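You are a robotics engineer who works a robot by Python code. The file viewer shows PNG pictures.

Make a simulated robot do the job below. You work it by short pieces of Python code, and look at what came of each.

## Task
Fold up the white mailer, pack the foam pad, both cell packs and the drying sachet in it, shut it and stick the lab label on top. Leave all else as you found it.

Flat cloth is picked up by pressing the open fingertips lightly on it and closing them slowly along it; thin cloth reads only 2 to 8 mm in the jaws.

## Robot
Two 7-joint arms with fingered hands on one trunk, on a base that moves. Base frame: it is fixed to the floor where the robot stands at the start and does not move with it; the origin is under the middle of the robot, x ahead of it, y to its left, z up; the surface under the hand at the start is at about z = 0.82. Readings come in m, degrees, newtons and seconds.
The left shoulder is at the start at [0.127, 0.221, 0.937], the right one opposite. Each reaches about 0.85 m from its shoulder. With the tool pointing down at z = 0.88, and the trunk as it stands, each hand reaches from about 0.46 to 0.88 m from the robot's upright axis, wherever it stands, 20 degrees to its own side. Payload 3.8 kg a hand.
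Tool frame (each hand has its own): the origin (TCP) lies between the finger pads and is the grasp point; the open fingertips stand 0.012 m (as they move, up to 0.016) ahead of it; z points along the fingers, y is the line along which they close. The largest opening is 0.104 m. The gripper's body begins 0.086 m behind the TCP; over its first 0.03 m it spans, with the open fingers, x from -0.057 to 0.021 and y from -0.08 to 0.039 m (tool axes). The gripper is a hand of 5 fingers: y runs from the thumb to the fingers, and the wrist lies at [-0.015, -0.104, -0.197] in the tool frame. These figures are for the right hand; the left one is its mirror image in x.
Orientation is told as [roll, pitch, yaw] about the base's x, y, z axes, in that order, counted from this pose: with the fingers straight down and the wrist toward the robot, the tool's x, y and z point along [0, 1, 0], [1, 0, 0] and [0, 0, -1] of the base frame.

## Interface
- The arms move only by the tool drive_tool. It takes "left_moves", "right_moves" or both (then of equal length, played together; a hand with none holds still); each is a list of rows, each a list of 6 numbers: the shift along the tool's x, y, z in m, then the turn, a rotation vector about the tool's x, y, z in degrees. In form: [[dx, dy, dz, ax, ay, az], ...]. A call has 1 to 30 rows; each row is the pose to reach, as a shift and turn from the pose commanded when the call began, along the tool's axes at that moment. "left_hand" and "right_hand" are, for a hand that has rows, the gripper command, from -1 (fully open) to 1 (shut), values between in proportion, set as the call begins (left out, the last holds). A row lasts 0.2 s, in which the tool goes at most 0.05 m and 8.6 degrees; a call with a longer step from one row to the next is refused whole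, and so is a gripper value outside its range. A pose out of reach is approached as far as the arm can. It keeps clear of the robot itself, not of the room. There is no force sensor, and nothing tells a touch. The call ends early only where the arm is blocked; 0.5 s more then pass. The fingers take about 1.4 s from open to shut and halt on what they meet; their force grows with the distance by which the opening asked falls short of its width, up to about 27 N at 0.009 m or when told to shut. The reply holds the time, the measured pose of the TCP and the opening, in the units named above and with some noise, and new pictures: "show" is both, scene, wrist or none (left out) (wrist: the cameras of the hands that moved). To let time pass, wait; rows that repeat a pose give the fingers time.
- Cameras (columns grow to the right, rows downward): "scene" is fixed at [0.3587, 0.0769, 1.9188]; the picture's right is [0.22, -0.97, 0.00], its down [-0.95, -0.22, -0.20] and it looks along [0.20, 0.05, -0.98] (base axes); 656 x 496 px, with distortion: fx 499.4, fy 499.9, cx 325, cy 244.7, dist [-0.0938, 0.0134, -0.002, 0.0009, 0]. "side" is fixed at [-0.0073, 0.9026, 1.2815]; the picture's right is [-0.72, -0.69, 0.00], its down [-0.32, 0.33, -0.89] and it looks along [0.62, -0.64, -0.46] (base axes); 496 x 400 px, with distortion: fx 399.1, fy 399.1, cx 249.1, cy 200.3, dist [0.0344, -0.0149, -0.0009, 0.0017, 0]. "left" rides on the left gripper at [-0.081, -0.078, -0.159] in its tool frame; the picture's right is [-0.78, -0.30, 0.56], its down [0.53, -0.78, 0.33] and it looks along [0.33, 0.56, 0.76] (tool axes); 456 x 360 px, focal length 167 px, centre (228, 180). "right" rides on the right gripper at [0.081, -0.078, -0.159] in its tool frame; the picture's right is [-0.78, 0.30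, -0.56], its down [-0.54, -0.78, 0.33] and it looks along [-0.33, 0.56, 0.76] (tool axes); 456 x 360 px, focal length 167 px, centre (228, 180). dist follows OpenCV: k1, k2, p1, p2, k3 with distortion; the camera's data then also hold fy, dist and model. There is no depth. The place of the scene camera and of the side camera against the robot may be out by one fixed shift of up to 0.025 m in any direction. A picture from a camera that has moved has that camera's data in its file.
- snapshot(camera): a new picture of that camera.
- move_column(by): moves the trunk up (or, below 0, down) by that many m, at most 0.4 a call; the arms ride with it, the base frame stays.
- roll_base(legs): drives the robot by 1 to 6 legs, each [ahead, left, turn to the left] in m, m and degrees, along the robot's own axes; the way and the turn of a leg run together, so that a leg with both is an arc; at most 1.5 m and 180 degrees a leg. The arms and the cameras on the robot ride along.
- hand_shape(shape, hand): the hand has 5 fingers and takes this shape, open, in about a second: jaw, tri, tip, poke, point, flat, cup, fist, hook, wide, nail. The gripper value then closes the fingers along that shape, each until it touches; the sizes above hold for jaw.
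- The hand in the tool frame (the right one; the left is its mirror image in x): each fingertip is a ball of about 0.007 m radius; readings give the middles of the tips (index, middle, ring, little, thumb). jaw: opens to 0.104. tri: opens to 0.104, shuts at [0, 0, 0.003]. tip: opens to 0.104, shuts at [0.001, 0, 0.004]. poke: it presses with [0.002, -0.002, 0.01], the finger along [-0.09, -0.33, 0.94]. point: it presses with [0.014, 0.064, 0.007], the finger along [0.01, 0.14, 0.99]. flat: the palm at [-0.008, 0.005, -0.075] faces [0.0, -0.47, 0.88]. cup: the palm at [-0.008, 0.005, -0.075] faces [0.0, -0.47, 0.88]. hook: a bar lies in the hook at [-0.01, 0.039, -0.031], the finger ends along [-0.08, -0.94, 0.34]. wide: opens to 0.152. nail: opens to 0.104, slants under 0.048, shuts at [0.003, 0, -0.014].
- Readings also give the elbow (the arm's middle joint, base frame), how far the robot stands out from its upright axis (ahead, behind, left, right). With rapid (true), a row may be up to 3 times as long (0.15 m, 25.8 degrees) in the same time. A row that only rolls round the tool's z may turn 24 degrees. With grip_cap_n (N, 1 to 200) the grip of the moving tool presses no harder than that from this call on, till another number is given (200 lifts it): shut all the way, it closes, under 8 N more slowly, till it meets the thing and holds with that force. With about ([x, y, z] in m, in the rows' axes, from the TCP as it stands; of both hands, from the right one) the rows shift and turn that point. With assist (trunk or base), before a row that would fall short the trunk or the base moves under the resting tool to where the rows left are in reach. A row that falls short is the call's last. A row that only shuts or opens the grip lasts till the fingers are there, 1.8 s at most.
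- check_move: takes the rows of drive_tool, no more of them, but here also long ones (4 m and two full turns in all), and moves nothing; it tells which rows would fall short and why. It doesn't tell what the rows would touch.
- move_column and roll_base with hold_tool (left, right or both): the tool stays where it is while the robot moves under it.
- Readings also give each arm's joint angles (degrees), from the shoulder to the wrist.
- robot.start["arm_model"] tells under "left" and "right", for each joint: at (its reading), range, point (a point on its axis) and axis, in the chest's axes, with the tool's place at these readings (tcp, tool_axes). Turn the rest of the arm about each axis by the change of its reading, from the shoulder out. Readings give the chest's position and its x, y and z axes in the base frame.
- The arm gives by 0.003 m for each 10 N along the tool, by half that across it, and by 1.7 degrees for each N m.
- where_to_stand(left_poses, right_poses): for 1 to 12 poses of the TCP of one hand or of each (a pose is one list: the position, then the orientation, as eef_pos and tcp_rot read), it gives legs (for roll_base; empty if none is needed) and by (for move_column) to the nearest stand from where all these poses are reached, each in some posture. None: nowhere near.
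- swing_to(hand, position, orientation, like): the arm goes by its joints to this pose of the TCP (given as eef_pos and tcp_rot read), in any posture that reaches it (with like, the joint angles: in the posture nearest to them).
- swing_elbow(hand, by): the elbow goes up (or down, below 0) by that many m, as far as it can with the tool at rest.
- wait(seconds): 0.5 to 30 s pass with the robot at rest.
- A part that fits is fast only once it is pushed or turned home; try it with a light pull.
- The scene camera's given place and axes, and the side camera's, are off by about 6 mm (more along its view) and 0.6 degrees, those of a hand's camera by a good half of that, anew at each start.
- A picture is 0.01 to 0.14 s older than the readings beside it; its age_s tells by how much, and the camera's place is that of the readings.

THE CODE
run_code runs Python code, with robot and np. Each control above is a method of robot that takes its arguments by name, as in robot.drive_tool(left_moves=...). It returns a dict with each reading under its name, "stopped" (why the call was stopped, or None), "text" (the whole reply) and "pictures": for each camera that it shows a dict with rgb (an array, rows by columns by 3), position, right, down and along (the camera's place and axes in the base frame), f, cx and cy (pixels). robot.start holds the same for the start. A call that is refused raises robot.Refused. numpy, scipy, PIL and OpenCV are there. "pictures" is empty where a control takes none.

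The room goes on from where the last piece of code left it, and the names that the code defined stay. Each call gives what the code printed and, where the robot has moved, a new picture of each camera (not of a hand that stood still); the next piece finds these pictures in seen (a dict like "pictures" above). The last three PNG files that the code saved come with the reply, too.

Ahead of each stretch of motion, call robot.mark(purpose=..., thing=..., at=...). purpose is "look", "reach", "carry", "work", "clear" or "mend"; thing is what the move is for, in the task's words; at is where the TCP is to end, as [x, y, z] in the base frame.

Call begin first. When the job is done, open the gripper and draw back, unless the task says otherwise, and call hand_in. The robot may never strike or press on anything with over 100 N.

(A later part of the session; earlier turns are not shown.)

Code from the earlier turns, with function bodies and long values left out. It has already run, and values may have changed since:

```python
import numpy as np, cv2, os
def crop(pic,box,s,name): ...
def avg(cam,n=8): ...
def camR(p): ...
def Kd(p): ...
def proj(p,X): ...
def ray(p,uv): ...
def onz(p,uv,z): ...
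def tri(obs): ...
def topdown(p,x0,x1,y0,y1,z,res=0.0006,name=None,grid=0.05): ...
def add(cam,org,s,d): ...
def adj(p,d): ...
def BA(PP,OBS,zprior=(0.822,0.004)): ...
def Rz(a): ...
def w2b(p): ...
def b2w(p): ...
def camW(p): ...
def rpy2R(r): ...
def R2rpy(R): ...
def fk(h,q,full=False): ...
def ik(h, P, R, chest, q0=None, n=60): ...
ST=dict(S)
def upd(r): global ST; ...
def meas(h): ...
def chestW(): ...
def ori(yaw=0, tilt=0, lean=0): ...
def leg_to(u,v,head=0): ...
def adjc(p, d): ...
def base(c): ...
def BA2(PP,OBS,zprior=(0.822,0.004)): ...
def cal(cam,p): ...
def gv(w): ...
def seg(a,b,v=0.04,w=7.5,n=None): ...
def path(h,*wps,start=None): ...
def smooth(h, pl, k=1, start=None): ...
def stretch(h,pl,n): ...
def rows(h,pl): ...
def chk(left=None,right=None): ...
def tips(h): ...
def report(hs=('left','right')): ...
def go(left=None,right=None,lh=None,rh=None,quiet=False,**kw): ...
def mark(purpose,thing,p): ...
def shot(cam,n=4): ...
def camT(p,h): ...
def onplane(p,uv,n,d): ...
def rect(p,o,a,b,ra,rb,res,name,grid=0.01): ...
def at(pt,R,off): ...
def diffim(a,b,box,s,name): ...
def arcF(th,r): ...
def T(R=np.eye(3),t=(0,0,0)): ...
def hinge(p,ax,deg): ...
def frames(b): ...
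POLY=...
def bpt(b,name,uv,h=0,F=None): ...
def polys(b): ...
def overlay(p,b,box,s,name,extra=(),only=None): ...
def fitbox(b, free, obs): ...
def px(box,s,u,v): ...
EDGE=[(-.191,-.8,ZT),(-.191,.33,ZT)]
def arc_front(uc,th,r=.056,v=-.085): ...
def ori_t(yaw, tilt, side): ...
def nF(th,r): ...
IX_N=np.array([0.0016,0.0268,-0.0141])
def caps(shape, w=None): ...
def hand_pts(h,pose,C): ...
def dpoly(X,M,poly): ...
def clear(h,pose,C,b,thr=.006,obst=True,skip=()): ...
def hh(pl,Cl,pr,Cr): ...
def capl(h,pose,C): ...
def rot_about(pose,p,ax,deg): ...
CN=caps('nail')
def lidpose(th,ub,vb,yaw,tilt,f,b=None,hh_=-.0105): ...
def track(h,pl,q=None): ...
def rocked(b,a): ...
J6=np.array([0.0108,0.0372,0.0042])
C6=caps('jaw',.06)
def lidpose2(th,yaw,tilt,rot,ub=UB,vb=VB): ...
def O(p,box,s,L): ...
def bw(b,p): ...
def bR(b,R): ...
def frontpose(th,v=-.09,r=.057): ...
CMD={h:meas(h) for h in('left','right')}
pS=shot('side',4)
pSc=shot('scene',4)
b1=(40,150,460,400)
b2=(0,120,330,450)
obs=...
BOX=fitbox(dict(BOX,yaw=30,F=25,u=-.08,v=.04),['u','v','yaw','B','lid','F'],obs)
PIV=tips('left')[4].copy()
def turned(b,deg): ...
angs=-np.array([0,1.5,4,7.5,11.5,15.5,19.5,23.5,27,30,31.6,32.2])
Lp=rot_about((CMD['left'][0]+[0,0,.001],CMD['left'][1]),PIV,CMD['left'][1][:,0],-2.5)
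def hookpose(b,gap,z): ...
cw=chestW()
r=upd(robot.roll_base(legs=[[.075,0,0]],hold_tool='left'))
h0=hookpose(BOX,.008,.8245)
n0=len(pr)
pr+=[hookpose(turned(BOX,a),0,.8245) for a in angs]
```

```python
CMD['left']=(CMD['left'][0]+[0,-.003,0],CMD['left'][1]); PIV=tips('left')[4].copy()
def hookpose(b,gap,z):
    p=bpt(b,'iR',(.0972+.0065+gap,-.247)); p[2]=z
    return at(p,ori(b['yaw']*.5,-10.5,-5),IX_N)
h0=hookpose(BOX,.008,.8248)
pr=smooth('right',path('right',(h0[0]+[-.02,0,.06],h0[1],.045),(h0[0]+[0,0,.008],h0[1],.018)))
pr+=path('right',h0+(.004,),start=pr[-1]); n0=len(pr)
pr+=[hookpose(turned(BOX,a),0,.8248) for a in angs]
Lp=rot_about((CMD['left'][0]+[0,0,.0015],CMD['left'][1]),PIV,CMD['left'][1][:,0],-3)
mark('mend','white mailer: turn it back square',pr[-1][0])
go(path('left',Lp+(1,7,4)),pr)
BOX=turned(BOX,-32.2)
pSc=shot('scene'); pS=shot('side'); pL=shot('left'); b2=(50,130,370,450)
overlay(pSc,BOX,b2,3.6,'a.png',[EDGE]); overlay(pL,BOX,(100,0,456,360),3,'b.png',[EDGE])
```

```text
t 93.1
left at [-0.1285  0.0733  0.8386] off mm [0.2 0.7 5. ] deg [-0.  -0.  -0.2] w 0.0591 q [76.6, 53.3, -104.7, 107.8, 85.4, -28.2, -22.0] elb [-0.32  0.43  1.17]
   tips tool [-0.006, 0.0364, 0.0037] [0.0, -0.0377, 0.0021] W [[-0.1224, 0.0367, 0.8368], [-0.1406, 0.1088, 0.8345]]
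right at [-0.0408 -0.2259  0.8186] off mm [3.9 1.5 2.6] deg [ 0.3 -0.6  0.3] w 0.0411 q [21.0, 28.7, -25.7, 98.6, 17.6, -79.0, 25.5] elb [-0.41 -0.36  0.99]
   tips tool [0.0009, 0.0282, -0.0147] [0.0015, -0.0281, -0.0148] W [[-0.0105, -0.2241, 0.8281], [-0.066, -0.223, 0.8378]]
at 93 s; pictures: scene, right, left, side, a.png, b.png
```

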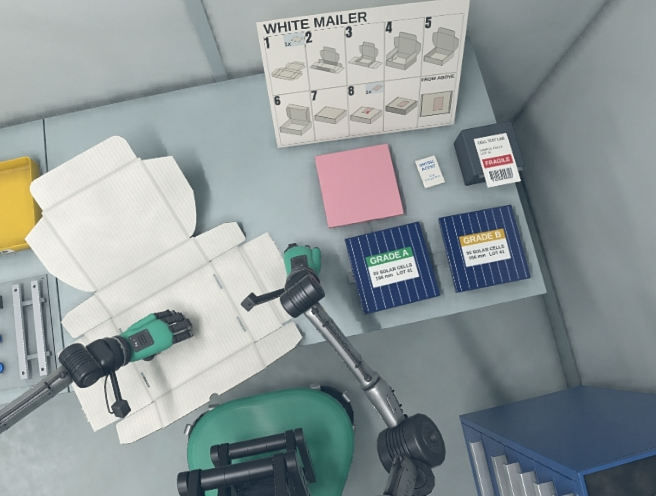

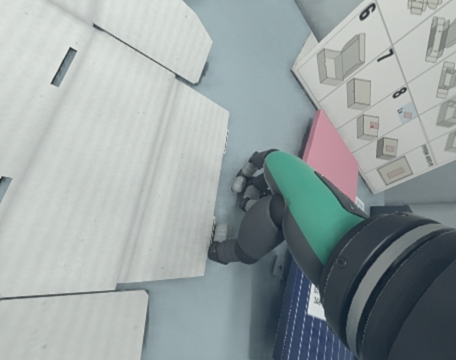

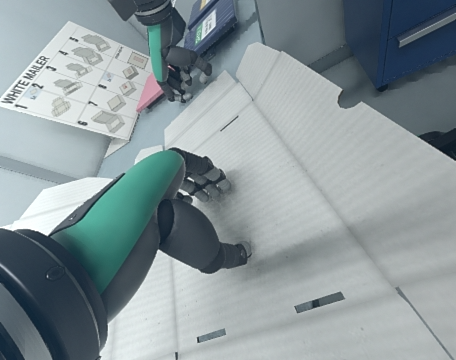

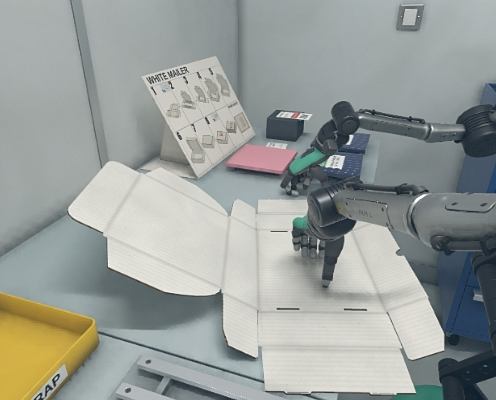

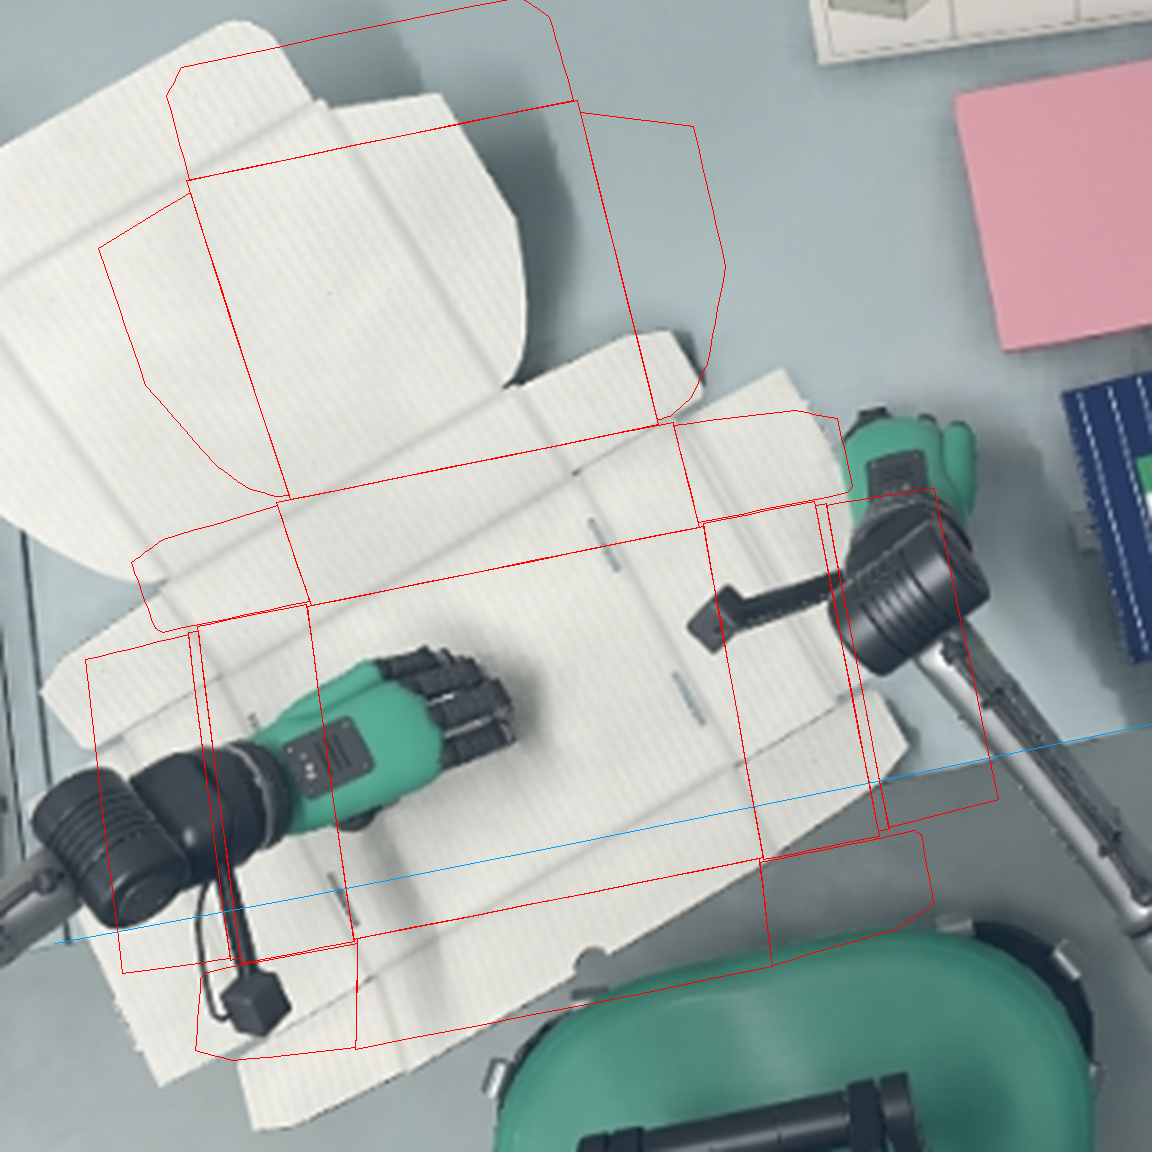

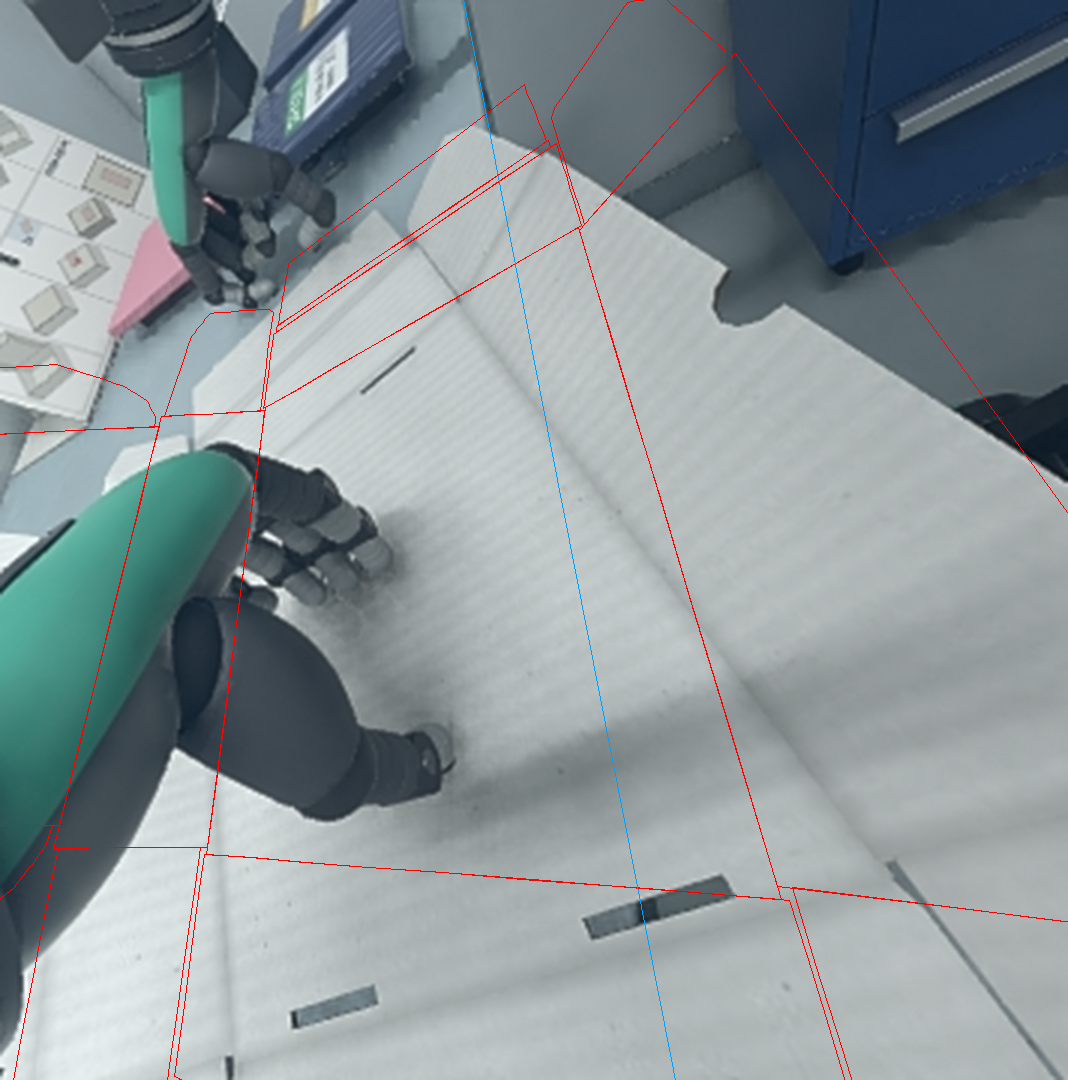

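```python
b2=(0,120,330,460); crop(pSc,b2,3.6,'a.png'); b1=(50,150,460,400); crop(pS,b1,3.3,'b.png')
```

```text
at 93 s; pictures: a.png, b.png
```

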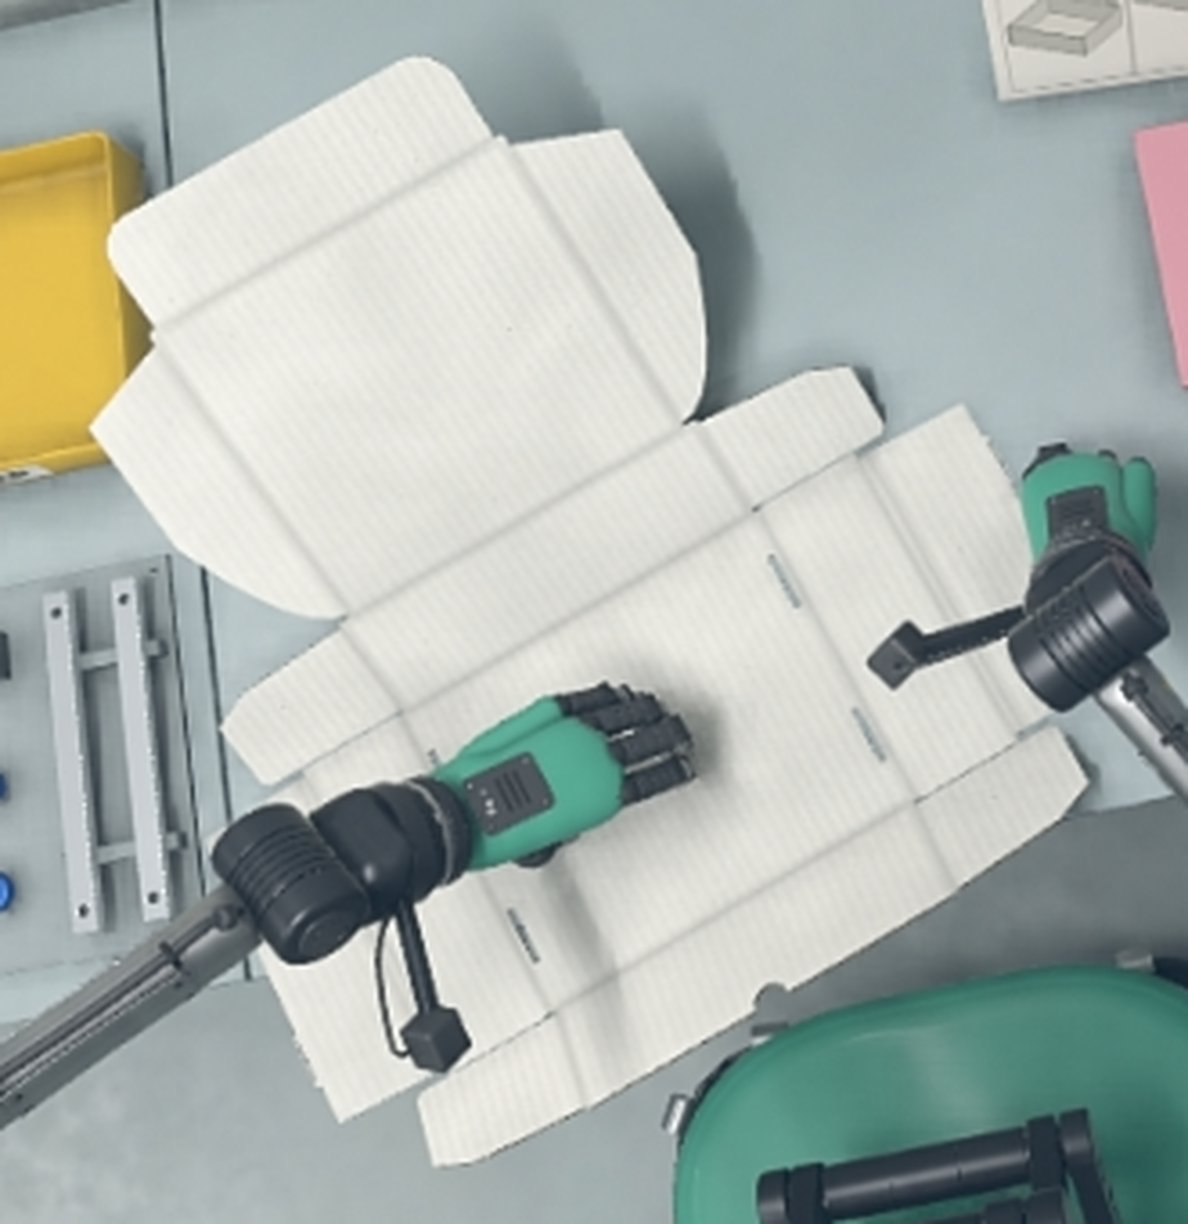

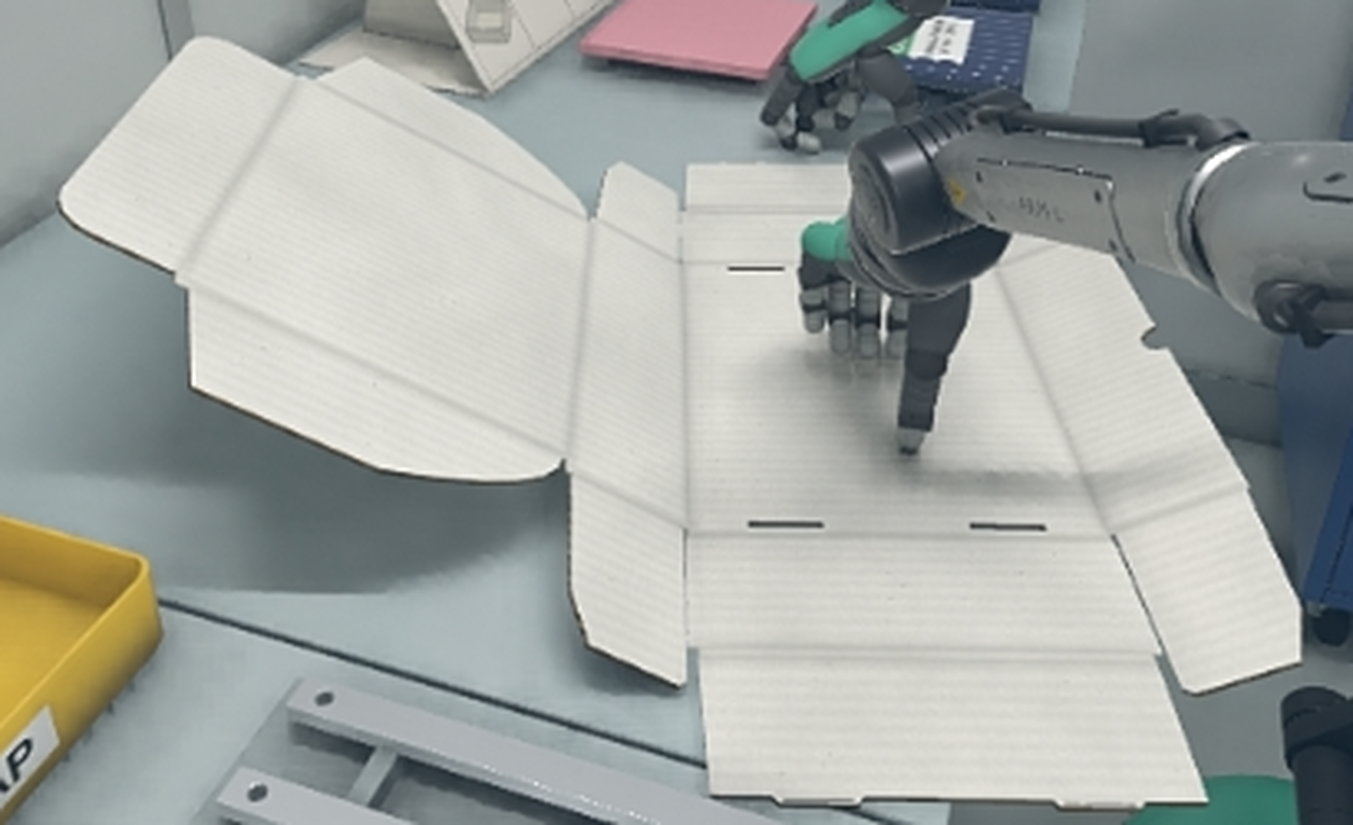

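```python
obs=O(pS,b1,3.3,[('dL',(.3426,.1748),(191,385)),('eBL',(.1527,.2197),(588,645)),('iL',(.096,.2685),(710,795)),('iL',(-.096,.2685),(1208,803)),('lid',(.370,.1138),(176,281)),('dR',(.3426,-.1748),(364,57)),('iR',(.096,-.2685),(686,165)),('eFL',(-.1527,.2197),(1301,660)),('base',(-.1025,.124),(1114,535))])
obs+=O(pSc,b2,3.6,[('dL',(.3426,.1748),(90,429)),('dR',(.3426,-.1748),(621,129)),('iR',(.096,-.2685),(963,404)),('iL',(-.096,.2685),(341,1122)),('eFR',(-.1527,-.2197),(1089,782)),('eFL',(-.1527,.2197),(436,1165)),('eBR',(.1527,-.2197),(851,367))])
BOX=fitbox(dict(BOX,yaw=19,u=-.11,v=.05),['u','v','yaw','B','lid','F'],obs)
PIV=tips('left')[4].copy(); print(PIV,{k:round(turned(BOX,-BOX['yaw'])[k],4) for k in('u','v')})
```

```text
{'u': -0.1075, 'v': 0.0537, 'yaw': 18.9625, 'B': 29.2228, 'lid': 2.0121, 'F': 26.4024} res [ 1.   0.9  0.6  0.1  0.3 -0.1 -0.6 -0.5  1.1 -0.2  0.4  0.9  0.6  0.1
 -0.9  0.3 -1.5  0.6 -0.6 -0.6 -0.2 -0.7 -0.1 -0.1 -0.2  0.4  0.1  0.3
 -0.5  0.7 -0.4 -0.4]
[-0.14058711  0.10880511  0.83452981] {'u': np.float64(-0.1272), 'v': np.float64(0.046)}
at 93 s; pictures: none, as the robot has not moved
```

```python
import inspect
S={c:shot(c,3) for c in('scene','side','left','right')}
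overlay(S['scene'],BOX,(100,150,560,496),2,'a.png')
overlay(S['side'],BOX,(100,80,496,400),2,'b.png')
crop(S['right'],(0,0,456,360),2,'c.png')
report()
```

```text
left at [-0.1285  0.0733  0.8386] off mm [0.2 0.7 5. ] deg [-0.  -0.  -0.2] w 0.0591 q [76.6, 53.3, -104.7, 107.8, 85.4, -28.2, -22.0] elb [-0.32  0.43  1.17]
   tips tool [-0.006, 0.0364, 0.0037] [0.0, -0.0377, 0.0021] W [[-0.1224, 0.0367, 0.8368], [-0.1406, 0.1088, 0.8345]]
right at [-0.0408 -0.2259  0.8186] off mm [3.9 1.5 2.6] deg [ 0.3 -0.6  0.3] w 0.0411 q [21.0, 28.7, -25.7, 98.6, 17.6, -79.0, 25.5] elb [-0.41 -0.36  0.99]
   tips tool [0.0009, 0.0282, -0.0147] [0.0015, -0.0281, -0.0148] W [[-0.0105, -0.2241, 0.8281], [-0.066, -0.223, 0.8378]]
at 93 s; pictures: a.png, b.png, c.png
```

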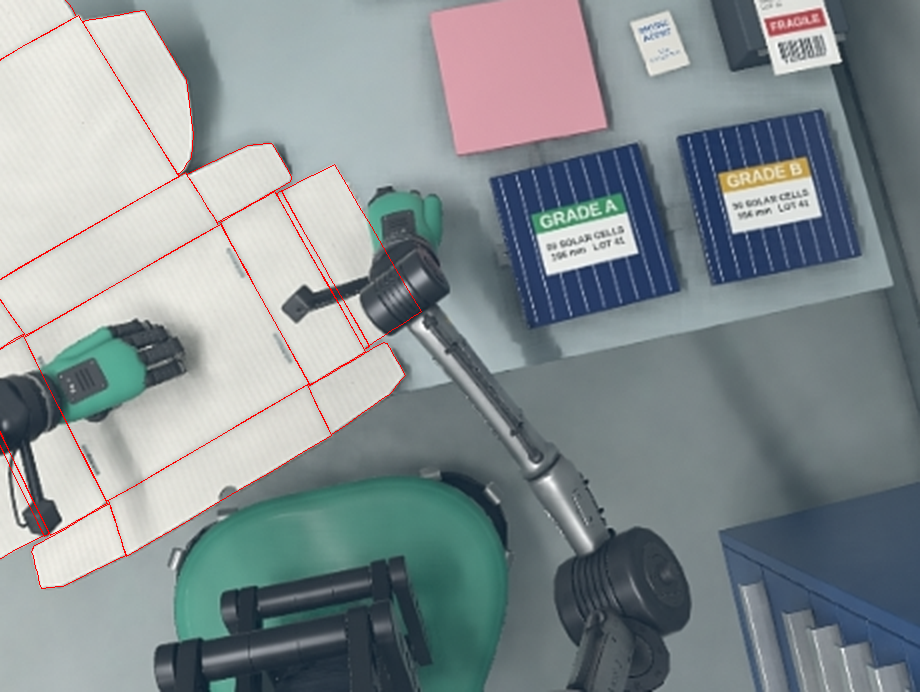

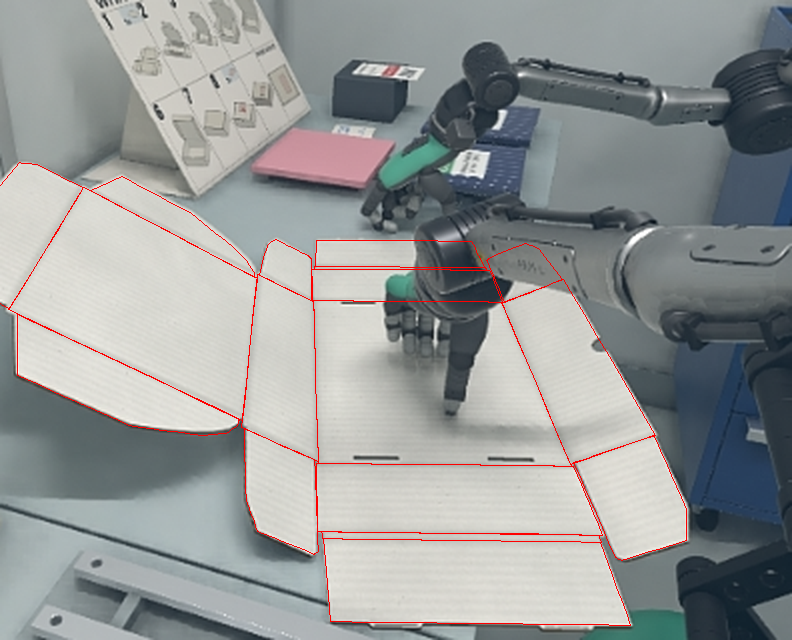

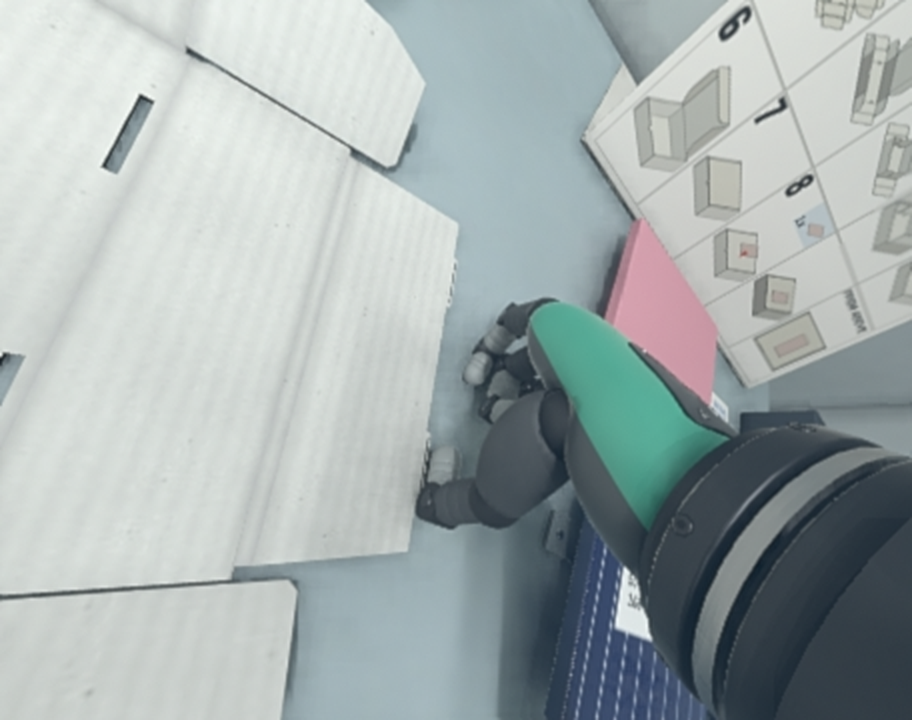

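```python
print(PIV)
CMD['left']=meas('left')
Rl=ori(-71,7)
th_off=np.array([0,-.0377,.0021])
Lp=at((-0.1406,0.1088,0.8268),Rl,th_off)
print(Lp[0], (Lp[0]+Rl@np.array([.0108,.0372,.0042])).round(4))
def hookpose(b,gap,z,vb=-.241):
    p=bpt(b,'iR',(.0972+.0065+gap,vb)); p[2]=z
    return at(p,ori(b['yaw']*.5,-10.5,-5),IX_N)
h0=hookpose(BOX,.008,.8248); print(h0[0], meas('right')[0])
for d in (0,-5,-10,-15,-19):
    b=turned(BOX,d); hp=hookpose(b,0,.828)
    print(d,round(b['u'],4),round(b['v'],4),clear('right',hp,CN,b,.012))
pm=meas('right')
up=(pm[0]+[.01,-.003,.012],pm[1])
hi=hookpose(BOX,.010,.840)
pr=path('right',up,hi,hookpose(BOX,.008,.8248))
for p in pr: print(p[0].round(4),clear('right',p,CN,BOX,.012))
```

```text
[-0.14058711  0.10880511  0.83452981]
[-0.12850089  0.07366163  0.83347882] [-0.1061  0.0418  0.8338]
[ 0.04827018 -0.14498482  0.81599364] [-0.04082376 -0.22591587  0.8186    ]
0 -0.1075 0.0537 {'thumb/iR': 9, 'index/iR': 2, 'thumb/table': 11, 'index/table': 1}
-5 -0.1125 0.0511 {'index/eBR': 12, 'thumb/iR': 9, 'index/iR': 2, 'thumb/table': 11, 'index/table': 1}
-10 -0.1176 0.0488 {'index/eBR': 10, 'thumb/iR': 9, 'index/iR': 2, 'thumb/table': 11, 'index/table': 1}
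-15 -0.1229 0.0471 {'index/eBR': 9, 'thumb/iR': 9, 'index/iR': 2, 'thumb/table': 11, 'index/table': 1}
-19 -0.1273 0.046 {'index/eBR': 8, 'thumb/iR': 9, 'index/iR': 2, 'thumb/table': 11, 'index/table': 1}
[-0.0308 -0.2289  0.8306] {}
[-0.0038 -0.2007  0.8308] {}
[ 0.0232 -0.1725  0.831 ] {'index/iR': 11}
[ 0.0502 -0.1443  0.8312] {}
[ 0.0483 -0.145   0.816 ] {'index/eBR': 11, 'thumb/iR': 6, 'index/iR': 7, 'thumb/table': 8, 'index/table': -2}
at 93 s; pictures: none, as the robot has not moved
```

```python
CMD['right']=(CMD['right'][0],CMD['right'][1])
pr=smooth('right',path('right',(pm[0]+[.008,-.004,.012],pm[1]),hi,hookpose(BOX,.008,.8252)),1)
pl=stretch('left',[Lp],len(pr))
mark('mend','white mailer',pr[-1][0])
go(pl,pr)
S={c:shot(c,3) for c in('scene','side','right')}
overlay(S['right'],BOX,(100,60,400,300),3,'c.png')
```

```text
t 94.6
left at [-0.1277  0.0724  0.8387] off mm [ 0.8 -1.2  5.2] deg [ 0.6  0.  -0.1] w 0.0613 q [74.6, 54.7, -103.6, 107.5, 89.5, -25.1, -27.6] elb [-0.33  0.43  1.17]
   tips tool [-0.006, 0.0364, 0.0037] [-0.0004, -0.0395, 0.0026] W [[-0.1215, 0.0359, 0.8391], [-0.1406, 0.1092, 0.8317]]
right at [ 0.0502 -0.1433  0.8175] off mm [2.  1.7 1.1] deg [0.1 0.1 0.3] w 0.0405 q [40.7, 13.1, -33.7, 70.2, 17.5, -72.5, 15.8] elb [-0.32 -0.28  1.02]
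   tips tool [0.0017, 0.0257, -0.0146] [0.0015, -0.0281, -0.0148] W [[0.0773, -0.1361, 0.827], [0.0251, -0.1444, 0.837]]
at 95 s; pictures: scene, right, left, side, c.png
```

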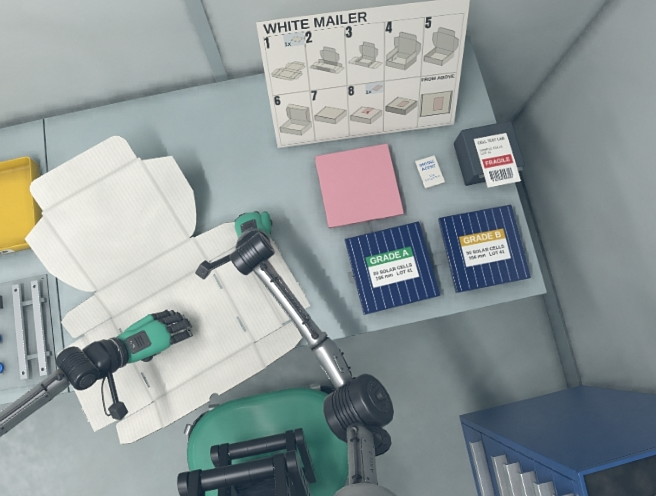

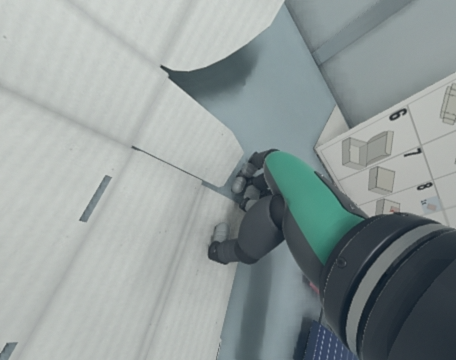

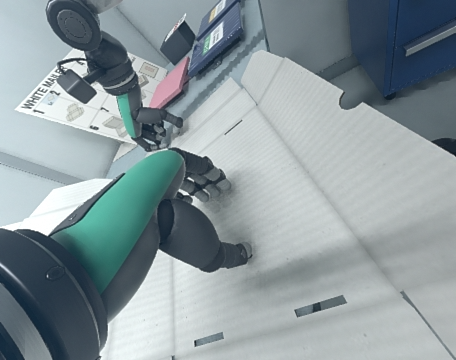

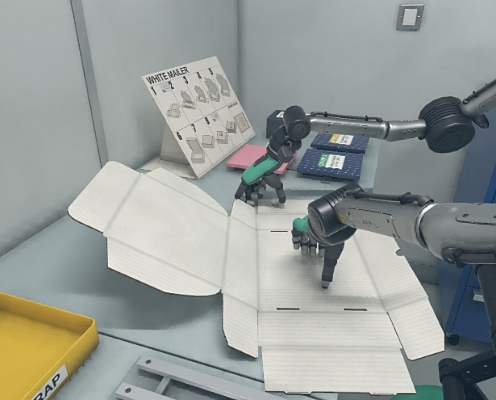

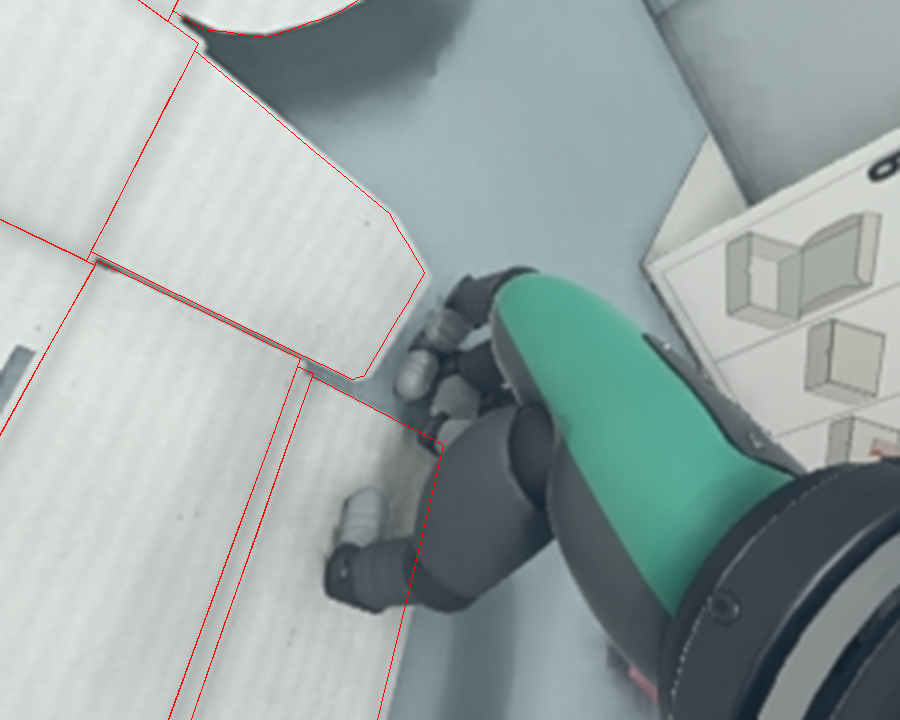

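```python
pr=[hookpose(turned(BOX,d),g,.8252) for d,g in[(0,.001)]+[(-d,-.001) for d in(1.5,4,7,10,13,16,18,19)]]
pl=[(CMD['left'][0]+[0,0,.0025],CMD['left'][1])]*len(pr)
mark('mend','white mailer',pr[-1][0])
go(pl,pr)
BOXn=turned(BOX,-19)
S={c:shot(c,3) for c in('scene','side','right','left')}
overlay(S['scene'],BOXn,(0,100,400,496),2.3,'a.png')
overlay(S['side'],BOXn,(60,120,496,400),2,'b.png')
overlay(S['right'],BOXn,(0,0,456,360),2,'c.png')
```

```text
t 97.0
left at [-0.128   0.0724  0.8404] off mm [ 0.5 -1.3  4.4] deg [ 0.2 -0.2 -0.2] w 0.0597 q [74.3, 55.1, -103.5, 107.9, 89.6, -24.5, -27.9] elb [-0.33  0.44  1.16]
   tips tool [-0.006, 0.0364, 0.0037] [0.0007, -0.0376, 0.0029] W [[-0.1219, 0.0358, 0.8411], [-0.1393, 0.1076, 0.833]]
right at [-0.0498 -0.1945  0.8179] off mm [3.9 3.  1.5] deg [-0.1 -0.7  0.2] w 0.0406 q [20.7, 25.7, -28.1, 100.2, 13.7, -81.2, 28.3] elb [-0.41 -0.35  0.98]
   tips tool [0.0004, 0.0271, -0.0144] [0.0015, -0.0281, -0.0148] W [[-0.0206, -0.1932, 0.8274], [-0.0749, -0.1913, 0.8371]]
at 97 s; pictures: scene, right, side, a.png, b.png, c.png
```

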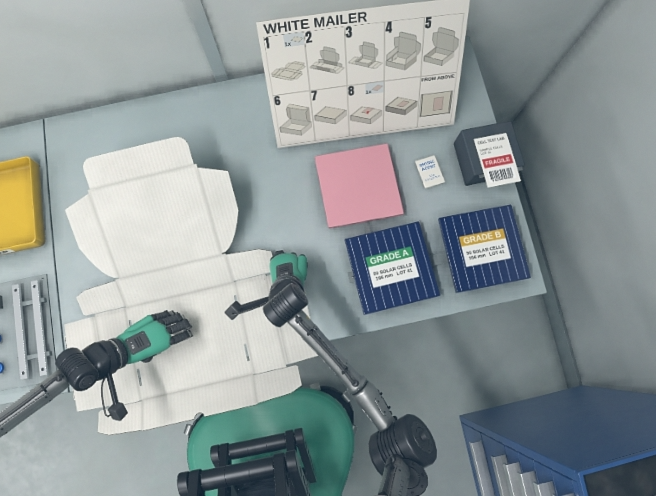

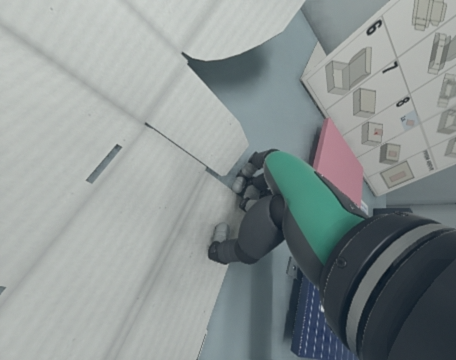

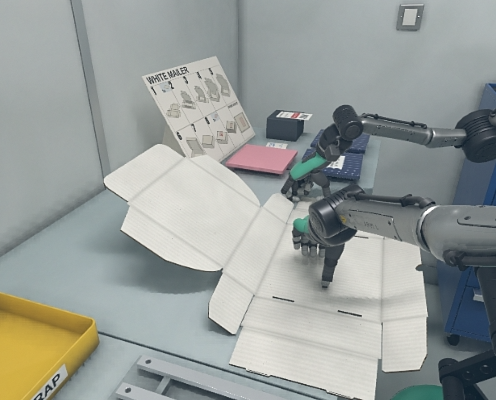

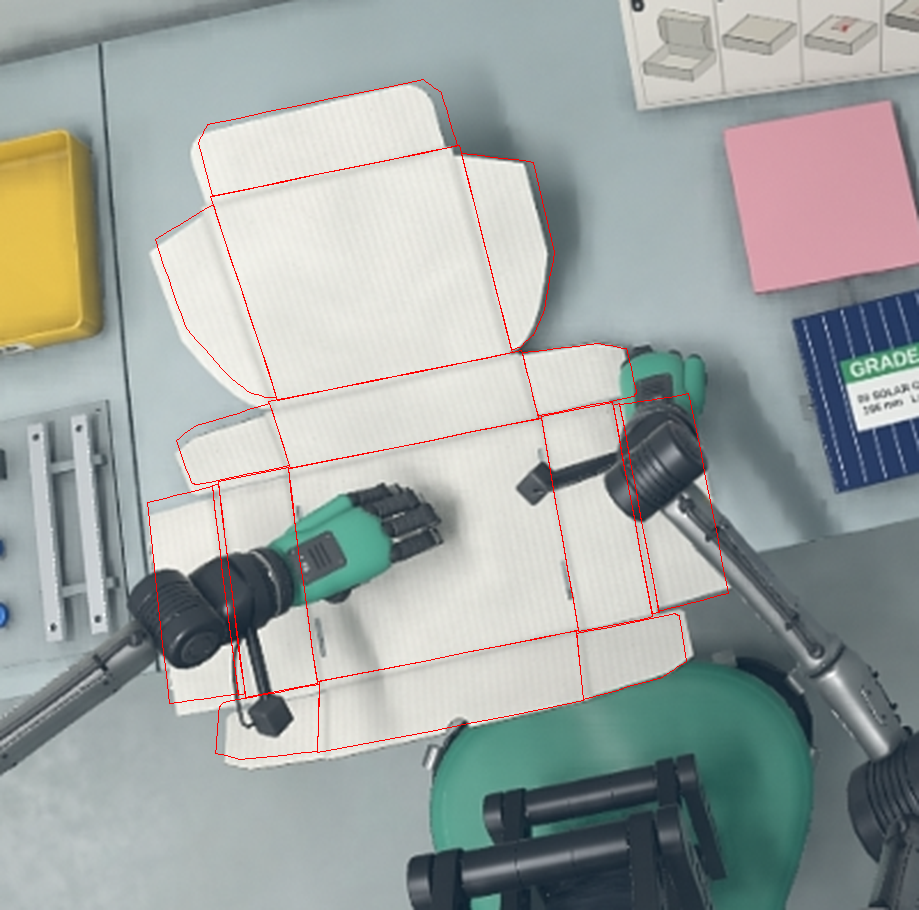

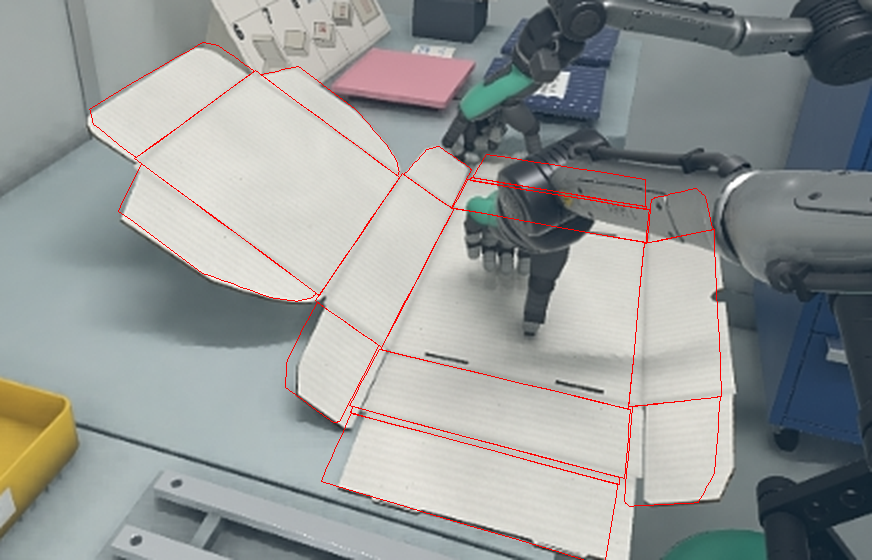

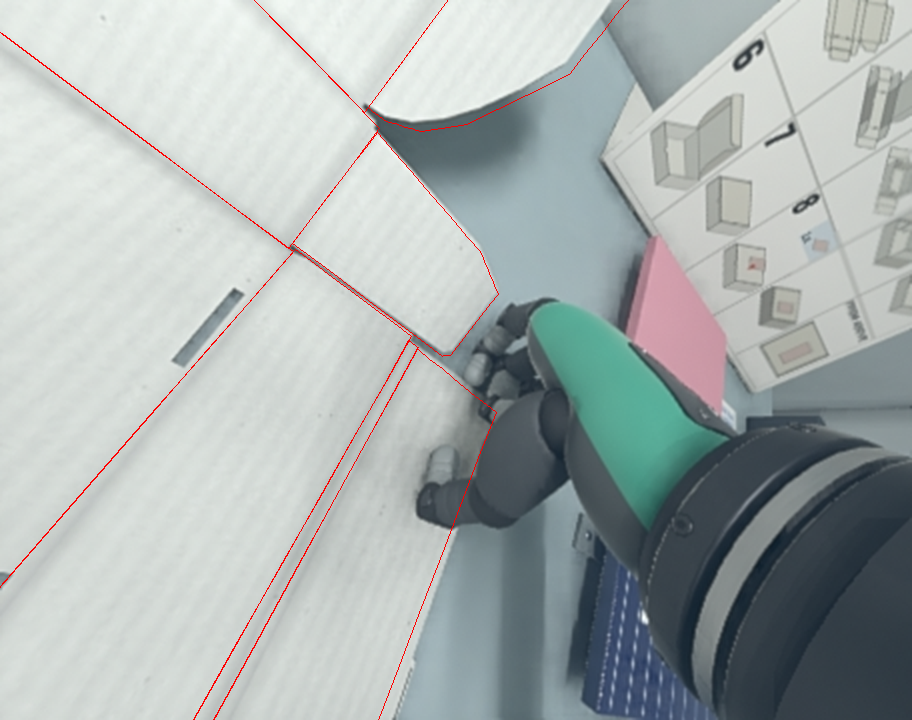

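```python
from scipy.ndimage import map_coordinates, gaussian_filter
from scipy.optimize import least_squares
def edgepts(panels=None,step=.012):
    E=[]
    for k,P in POLY.items():
        if panels and k not in panels: continue
        P=np.array(P,float); c=P.mean(0)
        for a,b_ in zip(P,np.roll(P,-1,0)):
            L=np.linalg.norm(b_-a)
            if L<.012: continue
            t=(b_-a)/L; n=np.array([t[1],-t[0]]); n*=np.sign(n@((a+b_)/2-c))
            m=max(1,int(L/step))
            for s in (np.arange(m)+.5)/m: E.append((k,a+(b_-a)*s,t,n))
    return E
def autofit(b,free,pics,panels=None,rng=(8,4,3),con=25,verbose=True):
    E=edgepts(panels); b=dict(b)
    G=[gaussian_filter(p['rgb'].astype(float).min(2),.5) for p in pics]
    K=np.array([e[0] for e in E]); X2=np.array([e[1] for e in E]); T2=np.array([e[2] for e in E]); N2=np.array([e[3] for e in E])
    def P3(b,X):
        F=frames(b); out=np.zeros((len(X),3))
        for k in set(K): m=K==k; out[m]=X[m]@F[k][:3,:2].T+F[k][:3,3]
        return out
    for r in rng:
        obs=[]
        for p,g in zip(pics,G):
            x=proj(p,P3(b,X2)); t=proj(p,P3(b,X2+T2*.002))-x; n_=proj(p,P3(b,X2+N2*.002))-x
            t/=np.linalg.norm(t,axis=1)[:,None]+1e-9; n=np.c_[t[:,1],-t[:,0]]; n*=np.sign((n*n_).sum(1))[:,None]
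            s=np.arange(-r-2,r+2.01,.25); Q=x[:,None]+s[None,:,None]*n[:,None]
            pr=map_coordinates(g,[Q[...,1],Q[...,0]],order=1,cval=0)
            d=pr[:,:-8]-pr[:,8:]; sm=s[4:-4]; j=d.argmax(1); ii=np.arange(len(x))
            white=np.percentile(g,93)
            ok=(d[ii,j]>con)&(pr[ii,j]>white*.8)&(abs(sm[j])<r)&(x[:,0]>5)&(x[:,1]>5)&(x[:,0]<g.shape[1]-5)&(x[:,1]<g.shape[0]-5)&(pr[ii,j+8]>45)
            obs.append((ok,x+sm[j][:,None]*n,n))
        def f(v):
            bb=dict(b,**dict(zip(free,v))); X=P3(bb,X2)
            return np.concatenate([((proj(p,X[ok])-y[ok])*n[ok]).sum(1) for p,(ok,y,n) in zip(pics,obs)])
        s=least_squares(f,[b[k] for k in free],x_scale=[.001 if k in('u','v','z') else 1 for k in free],loss='cauchy',f_scale=.7)
        b.update({k:float(v) for k,v in zip(free,s.x)})
    if verbose: print({k:round(b[k],4) for k in free},'n',[int(o[0].sum()) for o in obs],'med',np.median(abs(s.fun)).round(2))
    return b
for pics in (['scene'],['side'],['right'],['scene','side','right']):
    bb=autofit(dict(BOXn,yaw=1.3,u=-.132),['u','v','yaw','F','B','lid'] if len(pics)>1 else ['u','v','yaw'],[S[c] for c in pics])
BOX=bb
overlay(S['scene'],BOX,(0,100,400,496),2.3,'a.png')
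overlay(S['side'],BOX,(60,120,496,400),2,'b.png')
overlay(S['left'],BOX,(0,0,456,360),2,'c.png')
```

```text
{'u': -0.1317, 'v': 0.0441, 'yaw': 1.8112} n [193] med 0.27
{'u': -0.1319, 'v': 0.0438, 'yaw': 1.9258} n [175] med 0.52
{'u': -0.1323, 'v': 0.0416, 'yaw': 2.1374} n [42] med 0.28
{'u': -0.1317, 'v': 0.0436, 'yaw': 1.8233, 'F': 26.0935, 'B': 32.0057, 'lid': -1.9921} n [191, 178, 42] med 0.47
at 97 s; pictures: a.png, b.png, c.png
```

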